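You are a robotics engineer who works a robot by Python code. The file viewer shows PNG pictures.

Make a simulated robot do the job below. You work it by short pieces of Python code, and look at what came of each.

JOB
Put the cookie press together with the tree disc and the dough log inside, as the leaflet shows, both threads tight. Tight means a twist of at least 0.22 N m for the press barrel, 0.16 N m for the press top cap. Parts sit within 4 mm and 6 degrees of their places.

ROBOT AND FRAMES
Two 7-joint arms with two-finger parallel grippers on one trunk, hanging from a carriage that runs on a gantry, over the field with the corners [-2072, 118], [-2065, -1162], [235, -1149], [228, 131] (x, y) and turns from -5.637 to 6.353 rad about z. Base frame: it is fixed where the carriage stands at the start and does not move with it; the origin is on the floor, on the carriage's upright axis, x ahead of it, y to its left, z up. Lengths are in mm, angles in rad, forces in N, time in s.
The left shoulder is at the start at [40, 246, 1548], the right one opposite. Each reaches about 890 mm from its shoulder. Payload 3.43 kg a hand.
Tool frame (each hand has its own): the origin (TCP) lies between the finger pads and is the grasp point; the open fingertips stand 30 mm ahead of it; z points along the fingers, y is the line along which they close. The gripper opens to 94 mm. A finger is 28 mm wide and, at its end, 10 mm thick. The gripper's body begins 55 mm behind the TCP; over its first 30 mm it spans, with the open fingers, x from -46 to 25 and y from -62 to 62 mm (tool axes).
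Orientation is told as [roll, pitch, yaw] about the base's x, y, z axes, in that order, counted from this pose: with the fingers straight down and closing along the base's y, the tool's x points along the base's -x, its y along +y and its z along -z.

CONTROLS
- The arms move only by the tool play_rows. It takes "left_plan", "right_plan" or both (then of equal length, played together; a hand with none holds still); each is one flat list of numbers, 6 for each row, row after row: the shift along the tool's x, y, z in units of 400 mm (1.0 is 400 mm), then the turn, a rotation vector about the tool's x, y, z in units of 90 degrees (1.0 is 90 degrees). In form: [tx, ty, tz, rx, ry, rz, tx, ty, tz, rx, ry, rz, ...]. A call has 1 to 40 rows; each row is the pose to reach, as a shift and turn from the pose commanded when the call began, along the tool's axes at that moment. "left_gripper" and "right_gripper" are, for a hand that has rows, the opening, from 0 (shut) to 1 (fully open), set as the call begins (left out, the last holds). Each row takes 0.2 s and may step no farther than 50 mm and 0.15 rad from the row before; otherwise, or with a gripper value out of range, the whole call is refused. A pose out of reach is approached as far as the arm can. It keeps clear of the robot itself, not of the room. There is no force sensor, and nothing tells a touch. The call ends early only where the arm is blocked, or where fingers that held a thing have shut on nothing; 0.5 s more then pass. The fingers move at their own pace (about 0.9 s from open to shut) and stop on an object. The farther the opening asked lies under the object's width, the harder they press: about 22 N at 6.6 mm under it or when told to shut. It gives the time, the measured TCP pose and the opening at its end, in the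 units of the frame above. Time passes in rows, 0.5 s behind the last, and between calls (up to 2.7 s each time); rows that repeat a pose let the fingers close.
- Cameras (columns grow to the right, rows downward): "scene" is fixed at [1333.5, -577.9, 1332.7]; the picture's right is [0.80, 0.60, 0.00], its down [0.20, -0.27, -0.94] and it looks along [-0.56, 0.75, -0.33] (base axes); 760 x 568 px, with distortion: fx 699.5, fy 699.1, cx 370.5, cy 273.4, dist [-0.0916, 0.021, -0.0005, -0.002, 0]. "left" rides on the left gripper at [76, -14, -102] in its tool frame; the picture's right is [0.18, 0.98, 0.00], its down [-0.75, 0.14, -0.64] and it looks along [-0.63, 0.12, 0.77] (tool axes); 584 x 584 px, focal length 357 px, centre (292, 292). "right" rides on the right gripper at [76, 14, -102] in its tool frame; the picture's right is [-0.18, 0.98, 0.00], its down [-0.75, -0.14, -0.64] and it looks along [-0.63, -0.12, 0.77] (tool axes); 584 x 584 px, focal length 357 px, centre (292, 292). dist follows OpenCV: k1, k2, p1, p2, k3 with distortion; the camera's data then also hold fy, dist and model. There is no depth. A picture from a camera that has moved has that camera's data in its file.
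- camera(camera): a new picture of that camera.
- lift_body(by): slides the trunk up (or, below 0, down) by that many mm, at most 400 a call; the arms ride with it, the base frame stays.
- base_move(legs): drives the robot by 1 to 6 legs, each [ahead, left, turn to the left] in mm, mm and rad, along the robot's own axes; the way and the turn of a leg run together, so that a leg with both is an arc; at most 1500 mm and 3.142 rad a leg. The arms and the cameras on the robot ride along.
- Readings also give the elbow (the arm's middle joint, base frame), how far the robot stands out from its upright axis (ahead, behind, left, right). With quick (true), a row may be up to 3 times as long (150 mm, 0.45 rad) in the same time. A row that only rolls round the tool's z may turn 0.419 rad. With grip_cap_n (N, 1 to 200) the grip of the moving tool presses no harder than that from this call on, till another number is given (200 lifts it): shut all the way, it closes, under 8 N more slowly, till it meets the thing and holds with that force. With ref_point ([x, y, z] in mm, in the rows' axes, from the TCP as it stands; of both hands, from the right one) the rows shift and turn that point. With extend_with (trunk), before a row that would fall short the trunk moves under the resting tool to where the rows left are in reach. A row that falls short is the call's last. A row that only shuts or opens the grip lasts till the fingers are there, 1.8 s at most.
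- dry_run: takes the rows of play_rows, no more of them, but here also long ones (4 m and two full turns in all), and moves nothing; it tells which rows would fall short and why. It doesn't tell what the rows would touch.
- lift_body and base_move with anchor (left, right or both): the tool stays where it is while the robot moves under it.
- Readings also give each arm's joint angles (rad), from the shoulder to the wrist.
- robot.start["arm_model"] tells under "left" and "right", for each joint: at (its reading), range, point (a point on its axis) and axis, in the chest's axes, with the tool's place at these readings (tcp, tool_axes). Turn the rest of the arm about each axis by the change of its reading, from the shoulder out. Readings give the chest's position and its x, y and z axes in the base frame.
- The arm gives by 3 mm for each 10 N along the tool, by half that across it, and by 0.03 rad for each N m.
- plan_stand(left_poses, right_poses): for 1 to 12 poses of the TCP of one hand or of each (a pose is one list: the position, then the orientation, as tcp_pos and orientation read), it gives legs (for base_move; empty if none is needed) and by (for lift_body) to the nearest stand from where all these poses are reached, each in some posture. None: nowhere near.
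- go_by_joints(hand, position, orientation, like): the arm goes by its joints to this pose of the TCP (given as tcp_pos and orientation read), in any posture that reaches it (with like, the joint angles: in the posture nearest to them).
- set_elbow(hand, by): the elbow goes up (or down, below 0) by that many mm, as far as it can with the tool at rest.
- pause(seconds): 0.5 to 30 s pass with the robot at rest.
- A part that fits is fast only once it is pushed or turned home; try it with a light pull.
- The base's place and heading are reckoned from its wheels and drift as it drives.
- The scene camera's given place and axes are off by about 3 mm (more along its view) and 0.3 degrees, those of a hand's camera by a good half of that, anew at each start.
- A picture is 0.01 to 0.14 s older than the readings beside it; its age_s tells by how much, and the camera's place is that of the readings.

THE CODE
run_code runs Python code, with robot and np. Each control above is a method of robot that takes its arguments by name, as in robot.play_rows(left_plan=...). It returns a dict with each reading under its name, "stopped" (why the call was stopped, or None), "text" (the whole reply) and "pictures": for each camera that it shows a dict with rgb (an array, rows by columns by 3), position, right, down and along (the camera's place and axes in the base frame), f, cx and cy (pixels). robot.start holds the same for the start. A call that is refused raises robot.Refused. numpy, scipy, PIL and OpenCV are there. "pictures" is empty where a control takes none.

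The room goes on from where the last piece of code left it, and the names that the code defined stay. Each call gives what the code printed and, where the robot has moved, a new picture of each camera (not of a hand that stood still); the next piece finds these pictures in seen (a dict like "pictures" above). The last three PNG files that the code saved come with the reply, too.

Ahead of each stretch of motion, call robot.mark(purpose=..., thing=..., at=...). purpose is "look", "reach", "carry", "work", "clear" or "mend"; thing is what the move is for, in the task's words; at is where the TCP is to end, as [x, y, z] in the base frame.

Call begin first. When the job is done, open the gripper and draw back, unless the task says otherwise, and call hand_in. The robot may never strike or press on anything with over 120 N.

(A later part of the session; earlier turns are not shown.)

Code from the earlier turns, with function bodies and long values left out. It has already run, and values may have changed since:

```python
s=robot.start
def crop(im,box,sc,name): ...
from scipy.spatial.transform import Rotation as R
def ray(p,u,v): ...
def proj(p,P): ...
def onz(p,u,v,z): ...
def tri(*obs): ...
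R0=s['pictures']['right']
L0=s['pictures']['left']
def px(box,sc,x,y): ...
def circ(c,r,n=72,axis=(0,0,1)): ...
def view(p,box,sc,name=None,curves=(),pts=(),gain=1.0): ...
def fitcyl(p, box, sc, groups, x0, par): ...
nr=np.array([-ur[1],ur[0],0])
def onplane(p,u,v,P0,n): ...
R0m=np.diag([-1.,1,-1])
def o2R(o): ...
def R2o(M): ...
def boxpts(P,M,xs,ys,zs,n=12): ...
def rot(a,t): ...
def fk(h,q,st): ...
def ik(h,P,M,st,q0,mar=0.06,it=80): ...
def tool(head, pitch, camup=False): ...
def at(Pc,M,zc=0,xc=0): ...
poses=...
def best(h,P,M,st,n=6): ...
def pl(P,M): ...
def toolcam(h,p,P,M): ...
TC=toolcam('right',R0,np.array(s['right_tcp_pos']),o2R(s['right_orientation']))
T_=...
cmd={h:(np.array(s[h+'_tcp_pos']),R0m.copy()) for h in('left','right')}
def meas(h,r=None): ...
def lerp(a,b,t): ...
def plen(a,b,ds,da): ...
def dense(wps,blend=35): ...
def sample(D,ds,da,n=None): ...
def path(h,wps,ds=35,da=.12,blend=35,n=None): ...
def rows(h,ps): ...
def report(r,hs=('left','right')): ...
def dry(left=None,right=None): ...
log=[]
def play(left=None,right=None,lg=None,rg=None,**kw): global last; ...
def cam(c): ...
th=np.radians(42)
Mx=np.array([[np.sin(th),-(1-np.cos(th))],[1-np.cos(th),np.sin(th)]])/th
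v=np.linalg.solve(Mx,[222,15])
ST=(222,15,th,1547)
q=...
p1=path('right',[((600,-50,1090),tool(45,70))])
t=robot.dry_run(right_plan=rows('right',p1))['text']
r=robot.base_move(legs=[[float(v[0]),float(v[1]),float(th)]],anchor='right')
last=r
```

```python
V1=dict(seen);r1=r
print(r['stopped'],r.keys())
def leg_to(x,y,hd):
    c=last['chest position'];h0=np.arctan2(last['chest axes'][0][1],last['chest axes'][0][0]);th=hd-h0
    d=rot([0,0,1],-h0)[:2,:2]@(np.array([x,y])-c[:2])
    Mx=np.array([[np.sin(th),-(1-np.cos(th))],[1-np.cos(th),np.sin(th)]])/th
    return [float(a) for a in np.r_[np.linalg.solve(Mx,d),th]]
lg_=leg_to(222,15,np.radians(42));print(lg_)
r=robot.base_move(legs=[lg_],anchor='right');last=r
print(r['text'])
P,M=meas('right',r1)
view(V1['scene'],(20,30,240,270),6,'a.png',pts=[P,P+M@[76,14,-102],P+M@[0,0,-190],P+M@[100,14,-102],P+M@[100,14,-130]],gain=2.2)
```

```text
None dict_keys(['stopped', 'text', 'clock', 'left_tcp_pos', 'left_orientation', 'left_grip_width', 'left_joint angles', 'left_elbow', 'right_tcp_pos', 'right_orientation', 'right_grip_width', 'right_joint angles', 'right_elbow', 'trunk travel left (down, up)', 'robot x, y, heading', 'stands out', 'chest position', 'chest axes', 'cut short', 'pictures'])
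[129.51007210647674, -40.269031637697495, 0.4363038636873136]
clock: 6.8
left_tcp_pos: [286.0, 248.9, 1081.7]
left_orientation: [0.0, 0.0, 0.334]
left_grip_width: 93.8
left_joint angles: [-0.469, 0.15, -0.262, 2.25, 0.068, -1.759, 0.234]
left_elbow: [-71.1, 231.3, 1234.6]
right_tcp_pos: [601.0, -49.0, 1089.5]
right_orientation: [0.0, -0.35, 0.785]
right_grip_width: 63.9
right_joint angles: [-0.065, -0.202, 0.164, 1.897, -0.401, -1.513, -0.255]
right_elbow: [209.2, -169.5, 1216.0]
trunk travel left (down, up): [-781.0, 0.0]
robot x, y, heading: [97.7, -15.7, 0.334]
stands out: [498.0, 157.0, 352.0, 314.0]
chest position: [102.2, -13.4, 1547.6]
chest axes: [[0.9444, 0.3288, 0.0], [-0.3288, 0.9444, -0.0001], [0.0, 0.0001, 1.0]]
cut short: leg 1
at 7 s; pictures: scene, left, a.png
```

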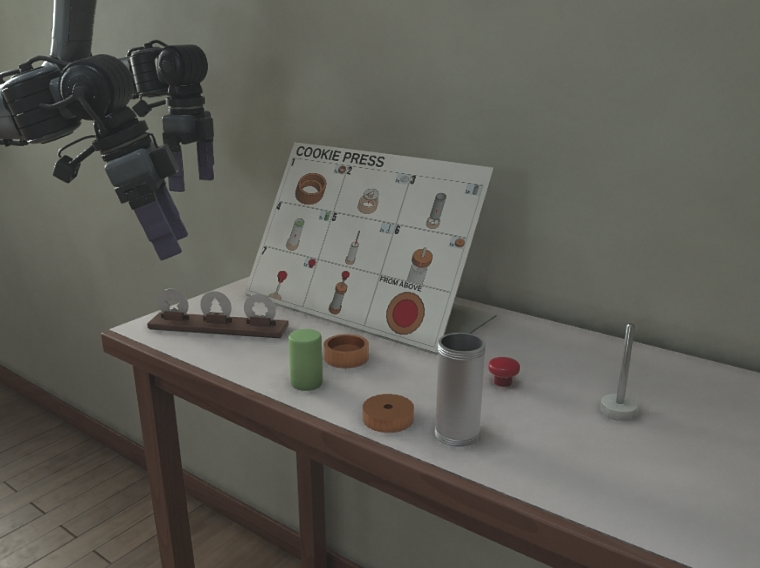

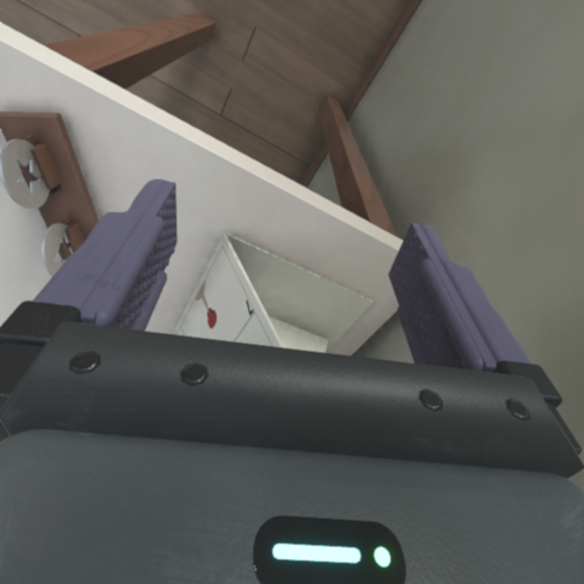

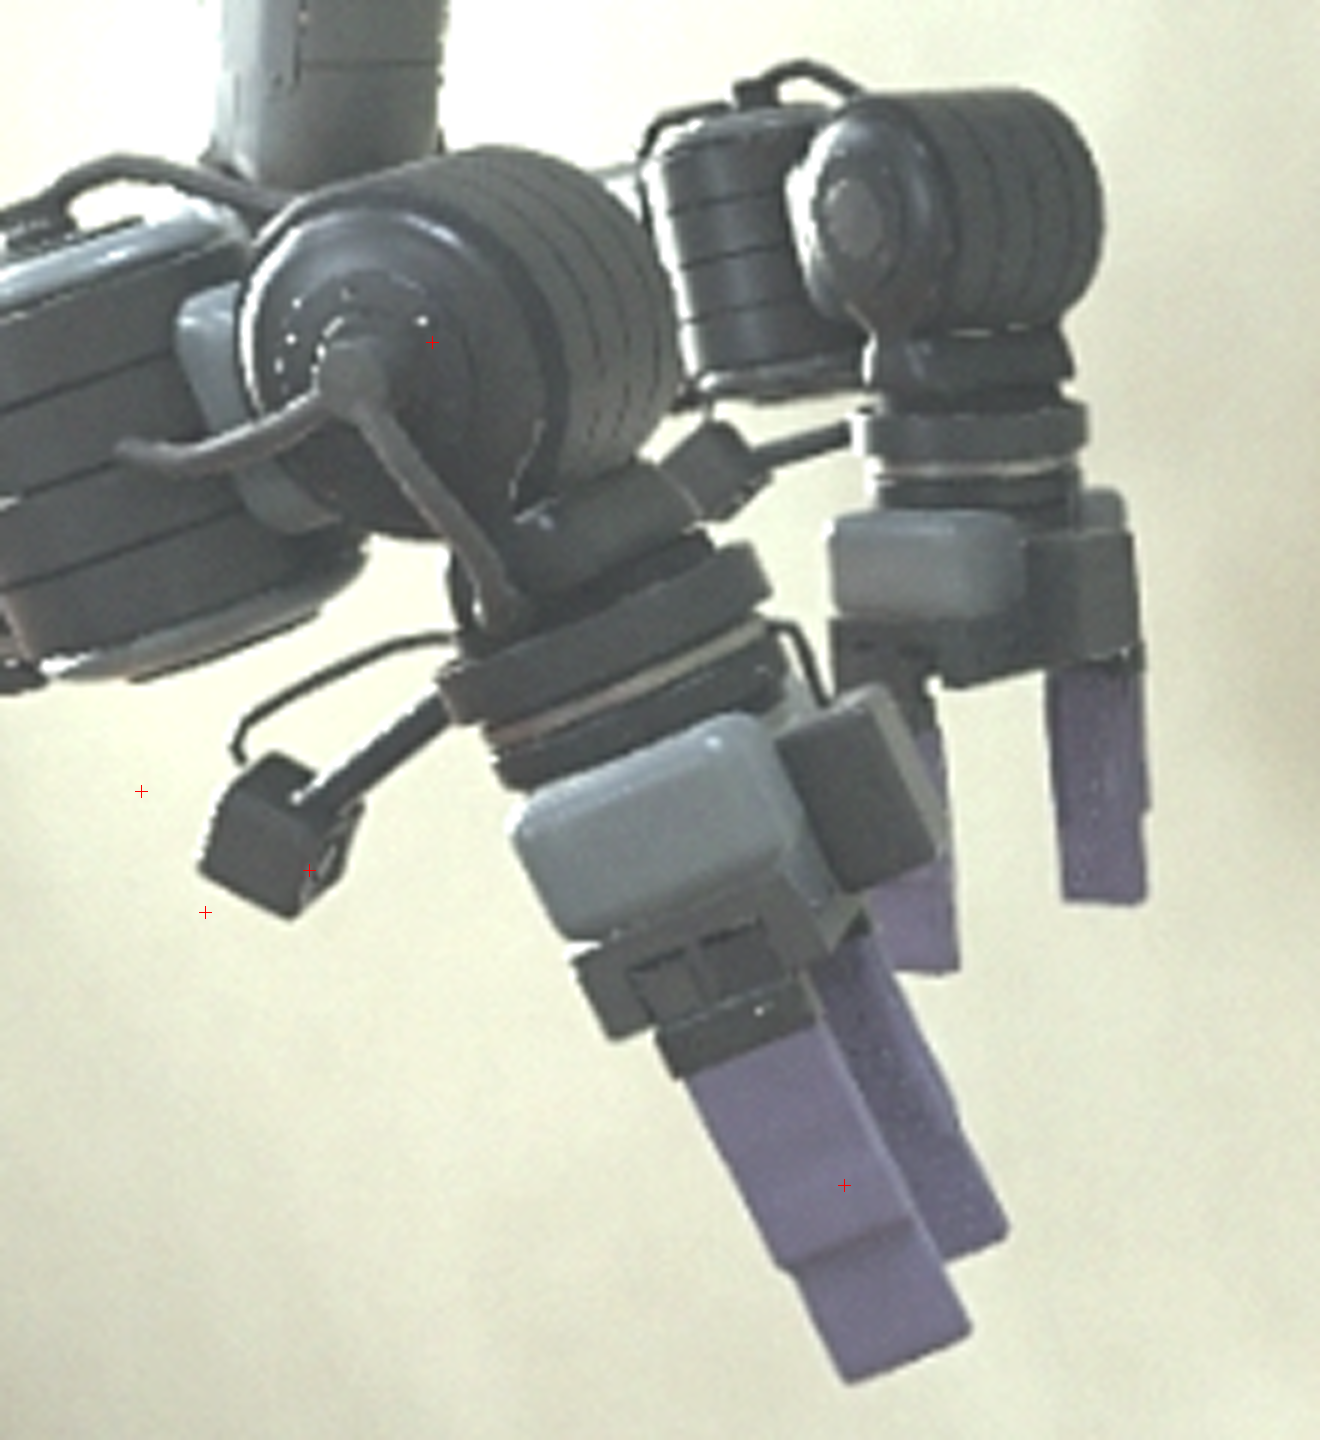

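```python
V2=dict(seen);r2=r
lg_=leg_to(222,15,np.radians(42));print(lg_)
r=robot.base_move(legs=[lg_]);last=r
print(r['text'])
```

```text
[118.35460019257182, -36.77618698698495, 0.39800578007231613]
clock: 8.6
left_tcp_pos: [287.9, 328.7, 1081.7]
left_orientation: [0.0, 0.0, 0.734]
left_grip_width: 93.8
left_joint angles: [-0.469, 0.152, -0.262, 2.25, 0.068, -1.758, 0.234]
left_elbow: [-35.6, 172.9, 1234.6]
right_tcp_pos: [692.8, 175.7, 1090.6]
right_orientation: [0.001, -0.348, 1.187]
right_grip_width: 63.9
right_joint angles: [-0.065, -0.202, 0.164, 1.895, -0.401, -1.515, -0.255]
right_elbow: [379.8, -86.8, 1215.1]
trunk travel left (down, up): [-781.0, 0.0]
robot x, y, heading: [221.6, 13.6, 0.737]
stands out: [498.0, 156.0, 352.0, 314.0]
chest position: [218.9, 15.2, 1549.2]
chest axes: [[0.7422, 0.6701, 0.0002], [-0.6701, 0.7422, 0.0], [-0.0001, -0.0001, 1.0]]
at 9 s; pictures: scene, right, left
```

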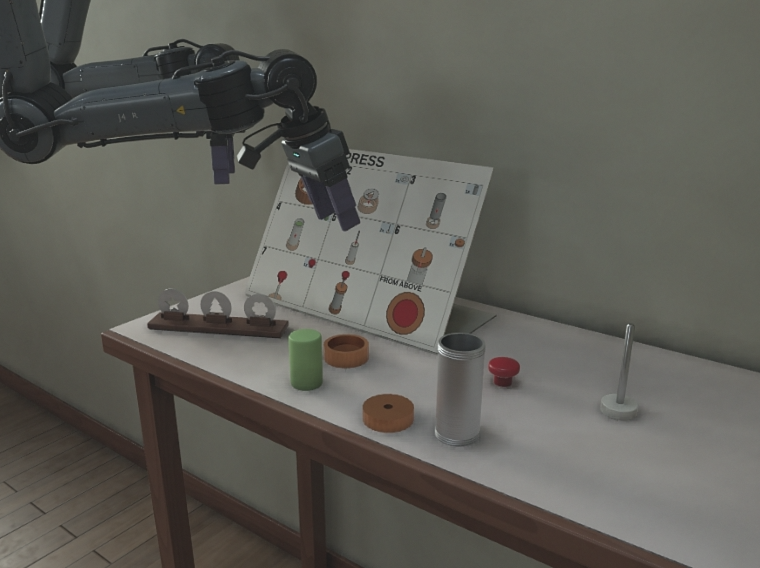

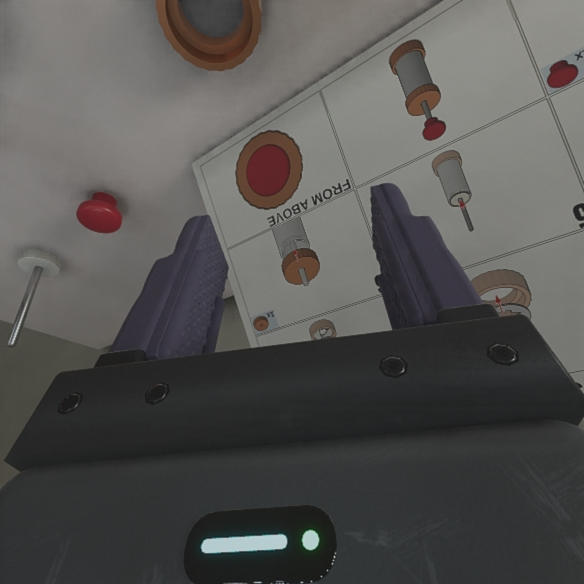

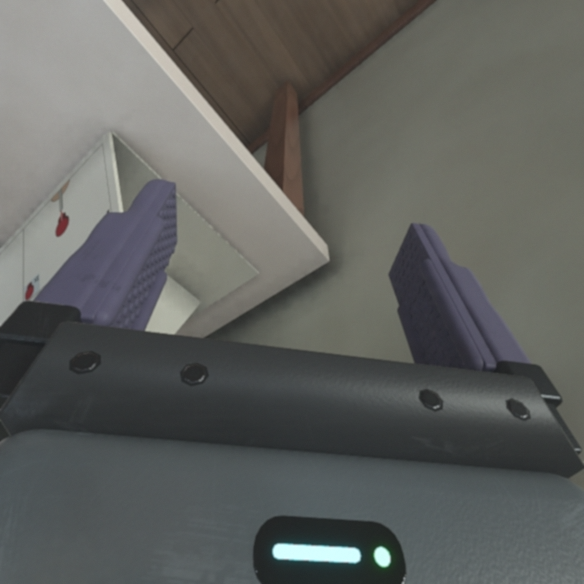

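```python
V3=dict(seen);r3=r
for h in cmd: cmd[h]=meas(h)
def stand(r=None):
    r=r or last;c=r['chest position'];return (c[0],c[1],np.arctan2(r['chest axes'][0][1],r['chest axes'][0][0]),c[2])
for V,rr in((V1,r1),(V3,r3)):
  for h in('right','left'):
    T_=toolcam(h,V[h],*meas(h,rr))
    with np.printoptions(precision=4): print(h,T_['position'],T_['right'],T_['down'],T_['along'])
RC=np.array([734.3,162.4])
view(V3['right'],(140,0,280,85),9,'a.png',[circ((*RC,884.3),27.7),circ((*RC,884.3),33.5),circ((*RC,869),27.7)],gain=1.8)
view(V3['right'],(0,180,140,360),7,'b.png',[circ((960.5,232.3,884.4),23),circ((1120.2,251.5,872.4),23.4)],[(1120.2,251.5,984.3)],gain=1.8)
view(V1['right'],(210,0,584,340),4,'c.png',[circ((*RC,884.3),27.7),circ((739,67.2,933),22.5),circ((886.3,57.5,878),32.6),circ((960.5,232.3,884.4),23),circ((559.25,156.35,897.9),27,axis=nr),circ((493,121.2,897.9),27,axis=nr)],gain=1.4)
DC=np.array([493,121.2,897.5])
Md=tool(118,32)
pp=path('right',[((620,70,1030),tool(80,45)),at(DC+[0,0,35],tool(118,38),110),at(DC,Md,70),at(DC,Md,25)])
dry(right=pp)
q=np.array(last['right_joint angles'])
for P,M in pp:
    q,e=ik('right',P,M,stand(),q);print(P,q,round(e,4),fk('right',q,stand())[2][3])
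```

```text
right [  75.9448   15.0191 -101.4946] [-0.1804  0.9835 -0.0008] [-0.7554 -0.1391 -0.6403] [-0.63   -0.1148  0.7681]
left [  76.5136  -15.2456 -102.4766] [0.1838 0.983  0.0002] [-0.755   0.1412 -0.6402] [-0.6294  0.1175  0.7681]
right [  76.3845   14.7557 -101.201 ] [-0.186   0.9825  0.001 ] [-0.7519 -0.1417 -0.6438] [-0.6325 -0.1204  0.7652]
left [  76.1922  -16.3811 -101.7   ] [ 0.1855  0.9826 -0.0011] [-0.7534  0.1415 -0.6421] [-0.6308  0.12    0.7666]
15 rows: every row is in reach
[ 687.13  167.46 1085.88] [-0.1  -0.25  0.22  1.92 -0.44 -1.48 -0.31] 0.0001 [ 361.01  -84.79 1217.76]
[ 675.78  150.99 1076.43] [-0.14 -0.34  0.36  1.95 -0.64 -1.4  -0.31] 0.0008 [ 332.79  -74.84 1225.35]
[ 658.76  126.28 1062.27] [-0.18 -0.33  0.51  1.95 -1.07 -1.22 -0.07] 0.0002 [ 325.85  -89.61 1224.49]
[ 641.74  101.57 1048.1 ] [-0.24 -0.34  0.62  1.94 -1.21 -1.03 -0.09] 0.0005 [ 310.13 -104.19 1227.16]
[ 624.11   79.08 1034.73] [-0.29 -0.32  0.69  1.91 -1.31 -0.85 -0.14] 0.0003 [ 302.1  -123.06 1228.26]
[ 607.07   66.61 1025.71] [-0.31 -0.27  0.71  1.86 -1.4  -0.75 -0.16] 0.0001 [ 306.65 -141.72 1226.23]
[ 592.32   61.88 1020.45] [-0.37 -0.14  0.6   1.83 -1.4  -0.64 -0.14] 0.0001 [ 320.08 -183.62 1224.91]
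[ 577.75   57.6  1015.42] [-0.4  -0.03  0.51  1.8  -1.4  -0.54 -0.14] 0.0 [ 336.35 -215.74 1226.47]
[ 563.19   53.32 1010.4 ] [-0.42  0.07  0.43  1.76 -1.4  -0.46 -0.15] 0.0 [ 354.33 -241.29 1229.63]
[ 548.57   49.15 1005.1 ] [-0.42  0.15  0.34  1.73 -1.41 -0.39 -0.19] 0.0 [ 373.42 -261.04 1233.51]
[532.83  50.59 986.38] [-0.4   0.2   0.28  1.62 -1.41 -0.33 -0.29] 0.0008 [ 389.21 -262.66 1232.52]
[524.85  61.29 956.1 ] [-0.34  0.18  0.24  1.45 -1.37 -0.29 -0.42] 0.0001 [ 398.44 -248.08 1226.72]
[515.87  78.19 929.21] [-0.29  0.16  0.2   1.3  -1.32 -0.26 -0.52] 0.0001 [ 406.21 -230.23 1221.05]
[507.36  94.2  916.61] [-0.26  0.14  0.17  1.24 -1.27 -0.27 -0.56] 0.0 [ 406.79 -217.87 1217.91]
[502.95 102.48 910.75] [-0.25  0.13  0.16  1.22 -1.25 -0.27 -0.58] 0.0008 [ 406.78 -211.69 1216.53]
at 9 s; pictures: scene, a.png, b.png, c.png
```

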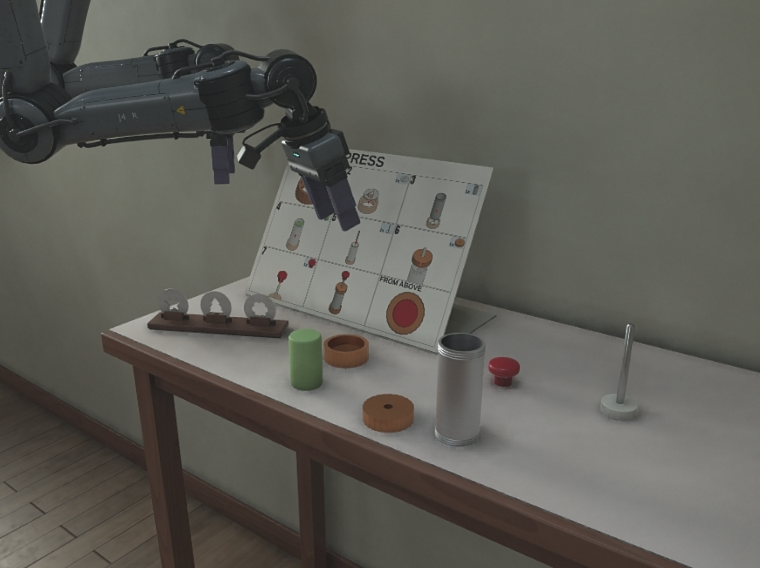

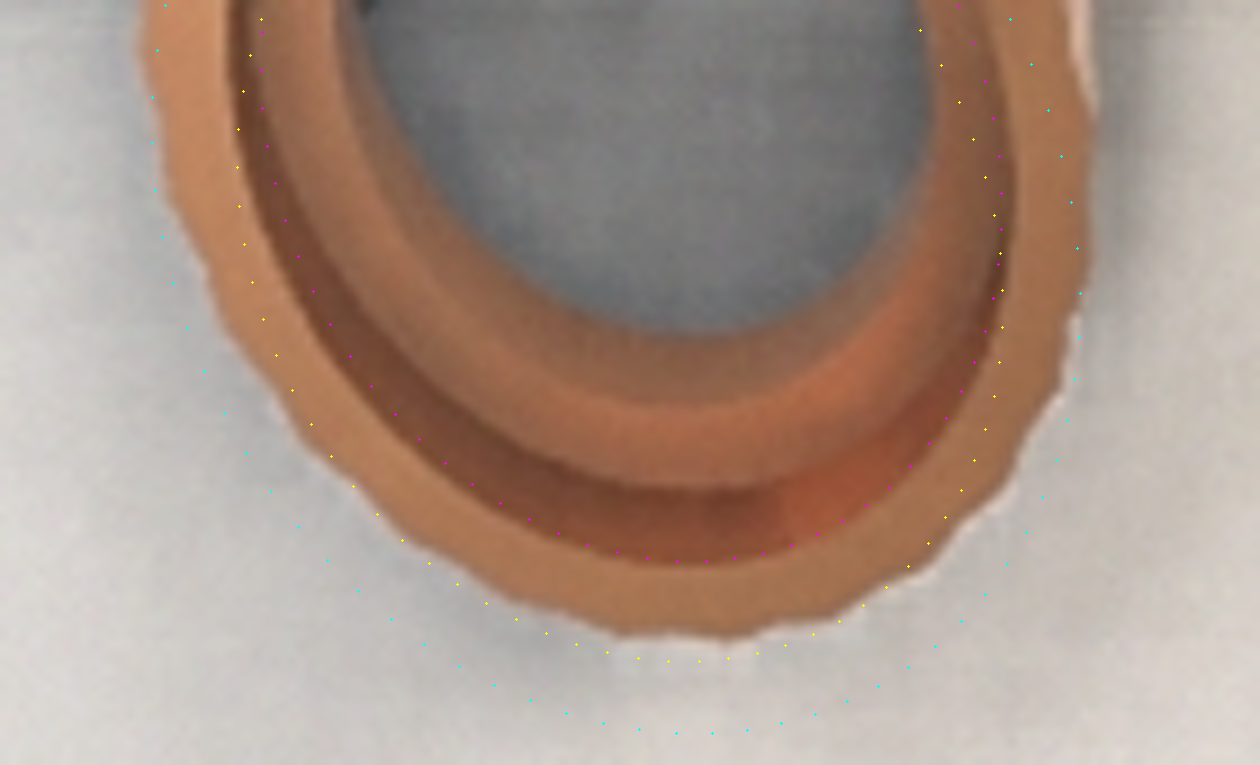

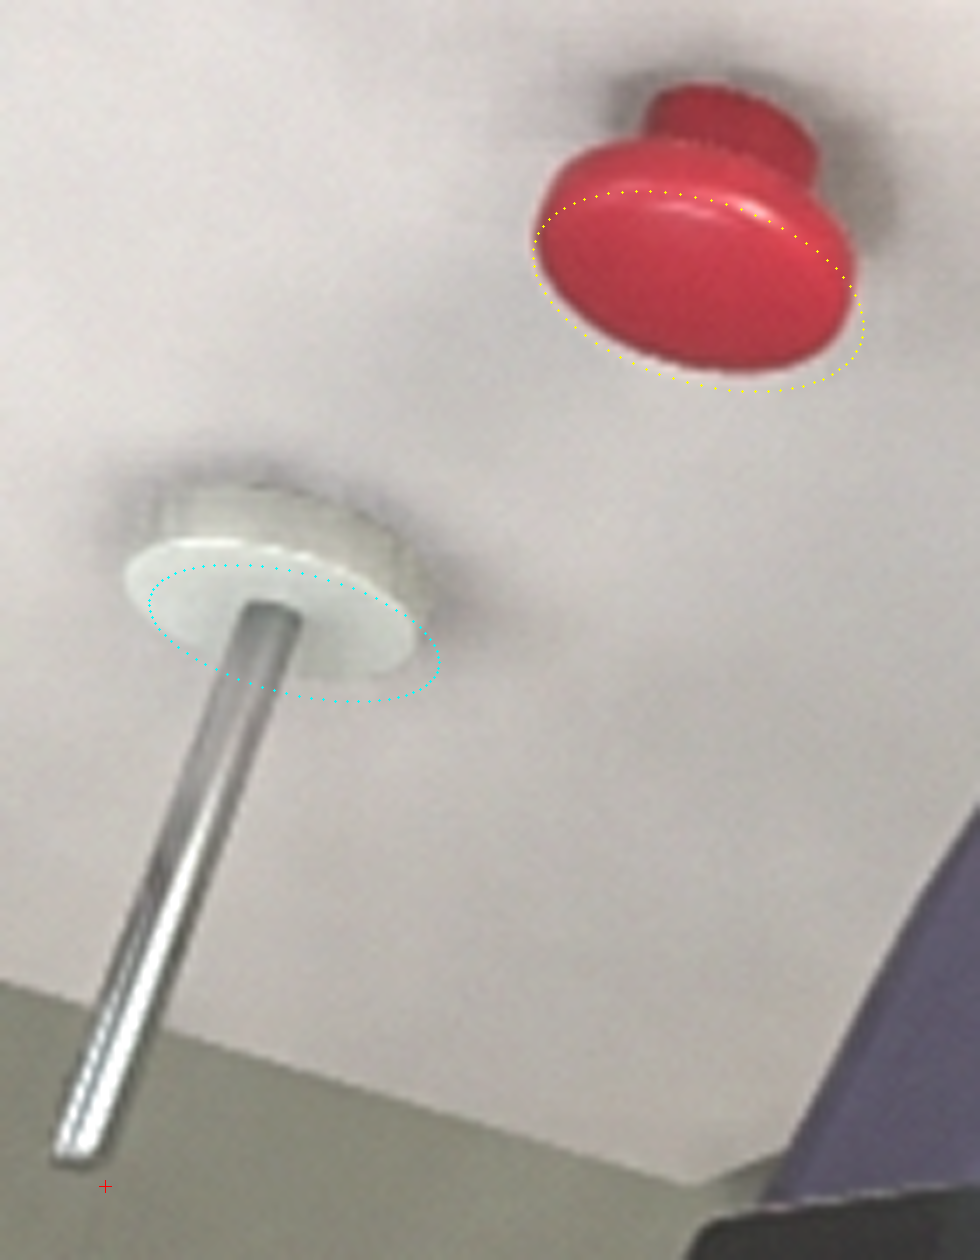

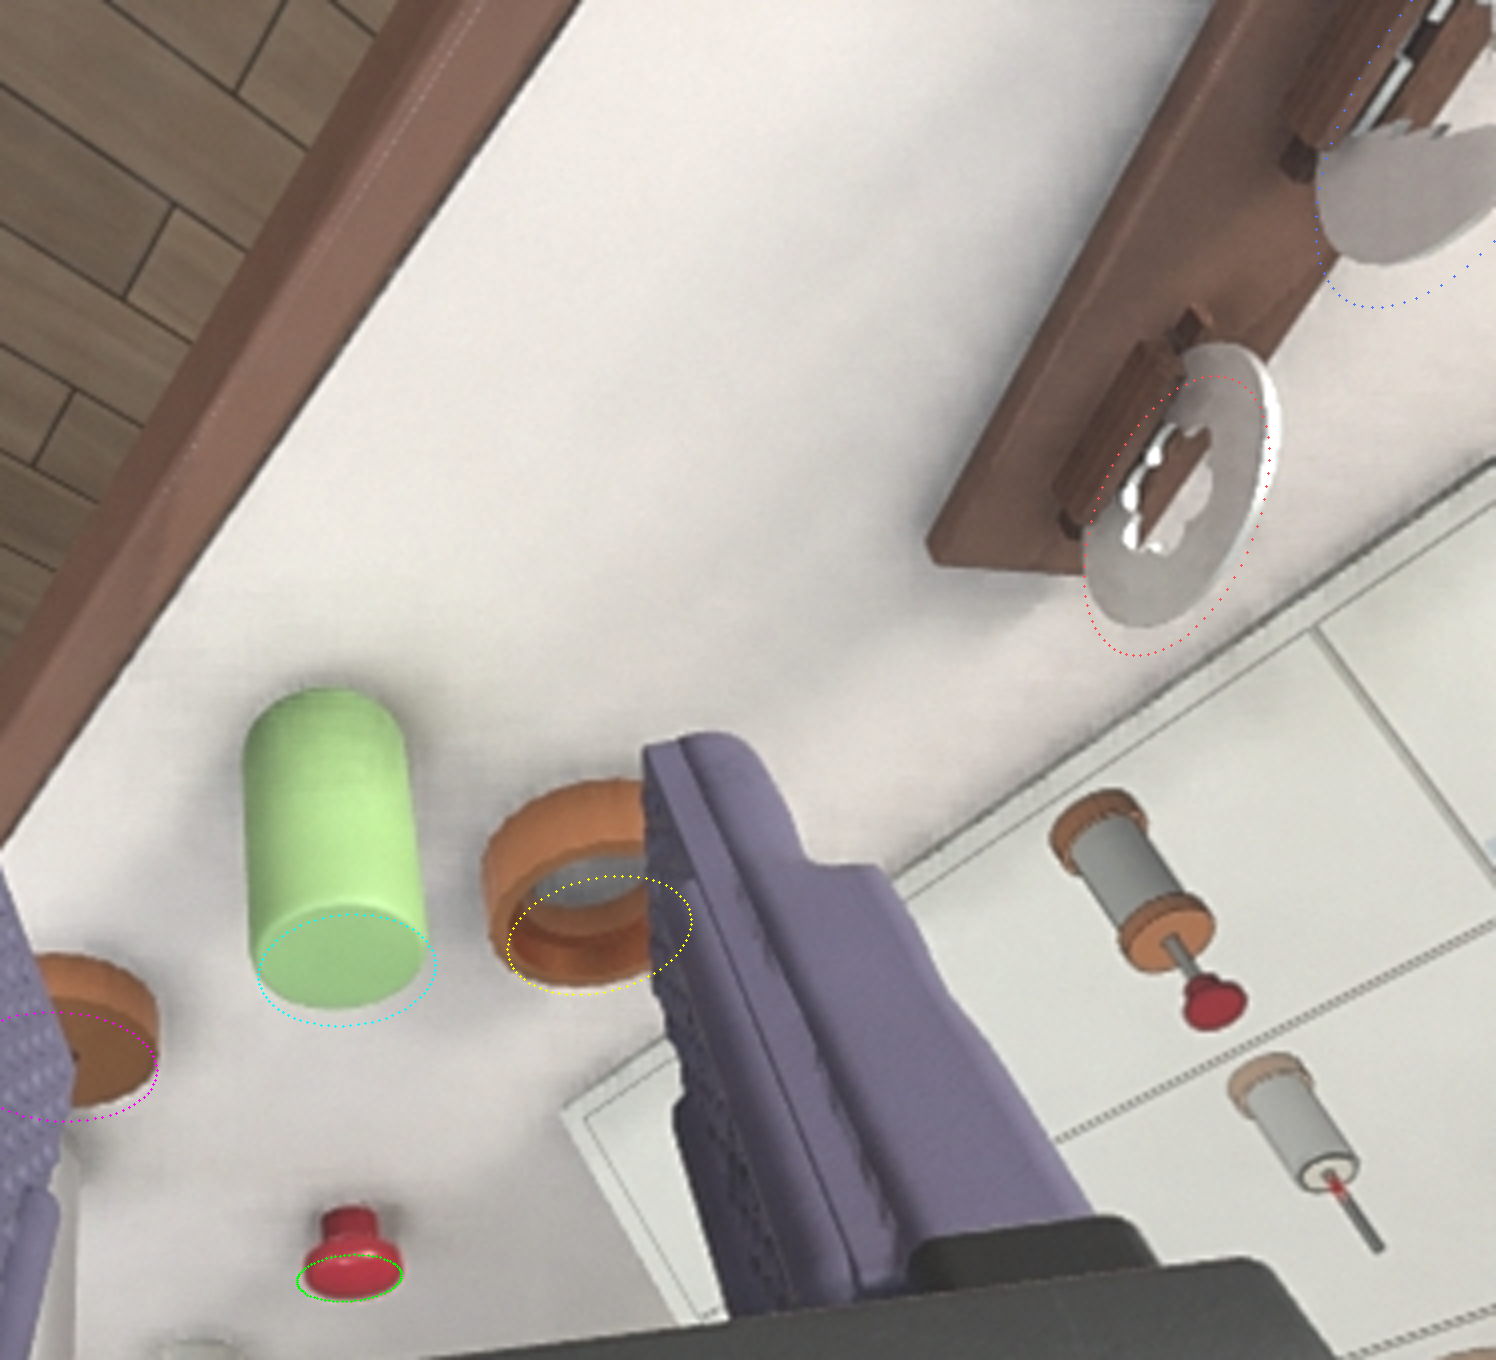

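```python
DC=np.array([487,116,897.])
pp=path('right',[((620,70,1030),tool(80,45)),at(DC+[0,0,25],tool(116,36),110),at(DC,Md,80)])
t=robot.dry_run(right_plan=rows('right',pp))['text'];print(t);assert 'every row' in t
robot.mark(purpose='reach',thing='tree disc',at=[497,97,910])
play(right=pp)
```

```text
every row is in reach
t 12.7 stopped None chest [219.3, 15.1, 1549.2]
right [518.6  56.5 939. ] err [-0.3  0.4 -0.4] [ 0.002 -0.005  0.001] grip 63.9 q [-0.354, 0.33, 0.037, 1.405, -1.199, -0.077, -0.405] elbow [431.0, -279.1, 1237.9]
at 13 s; pictures: scene, right
```

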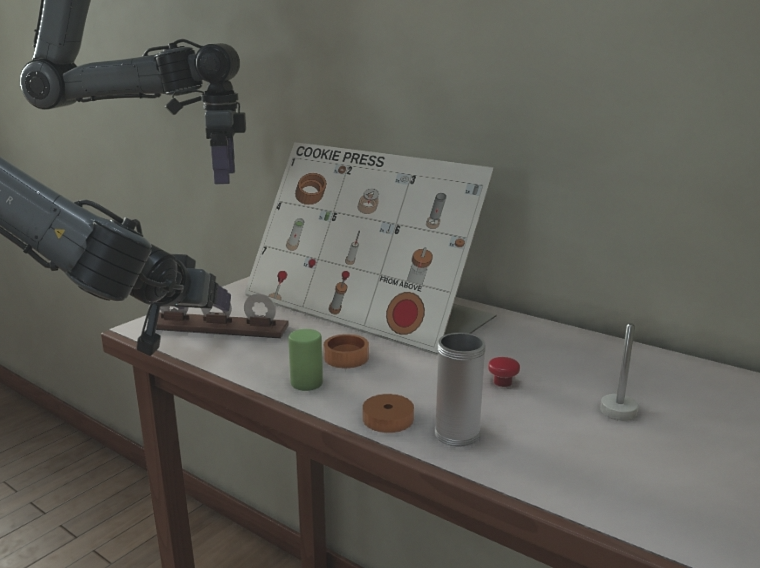

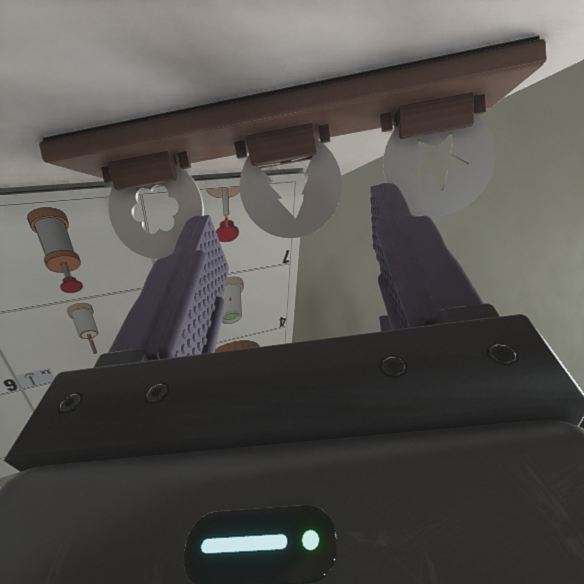

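```python
def grab(c,n=3):
    ps=[cam(c) for i in range(n)];p=dict(ps[-1]);p['rgb']=np.mean([a['rgb'].astype(np.float32) for a in ps],0)
    if c!='scene': p['tcp']=meas(c);p['cmd']=cmd[c];p['hand']=c;p['w']=last[c+'_grip_width'];p['raw']=(p['position'].copy(),np.c_[p['right'],p['down'],p['along']])
    return p
def tag(p,h,r,c=None):
    p=dict(p);p['tcp']=meas(h,r);p['cmd']=c or p['tcp'];p['hand']=h;p['w']=r[h+'_grip_width'];p['raw']=(p['position'].copy(),np.c_[p['right'],p['down'],p['along']]);return p
R4=grab('right');S4=grab('scene');r4=last
Ra=tag(R0,'right',s);Rb=tag(V1['right'],'right',r1);Rc=tag(V3['right'],'right',r3)
view(R4,(30,110,260,330),6,'a.png',gain=1.9)
view(R4,(220,100,410,330),6,'b.png',gain=1.9)
view(R4,(370,25,560,230),6,'c.png',gain=1.9)
```

```text
at 13 s; pictures: a.png, b.png, c.png
```

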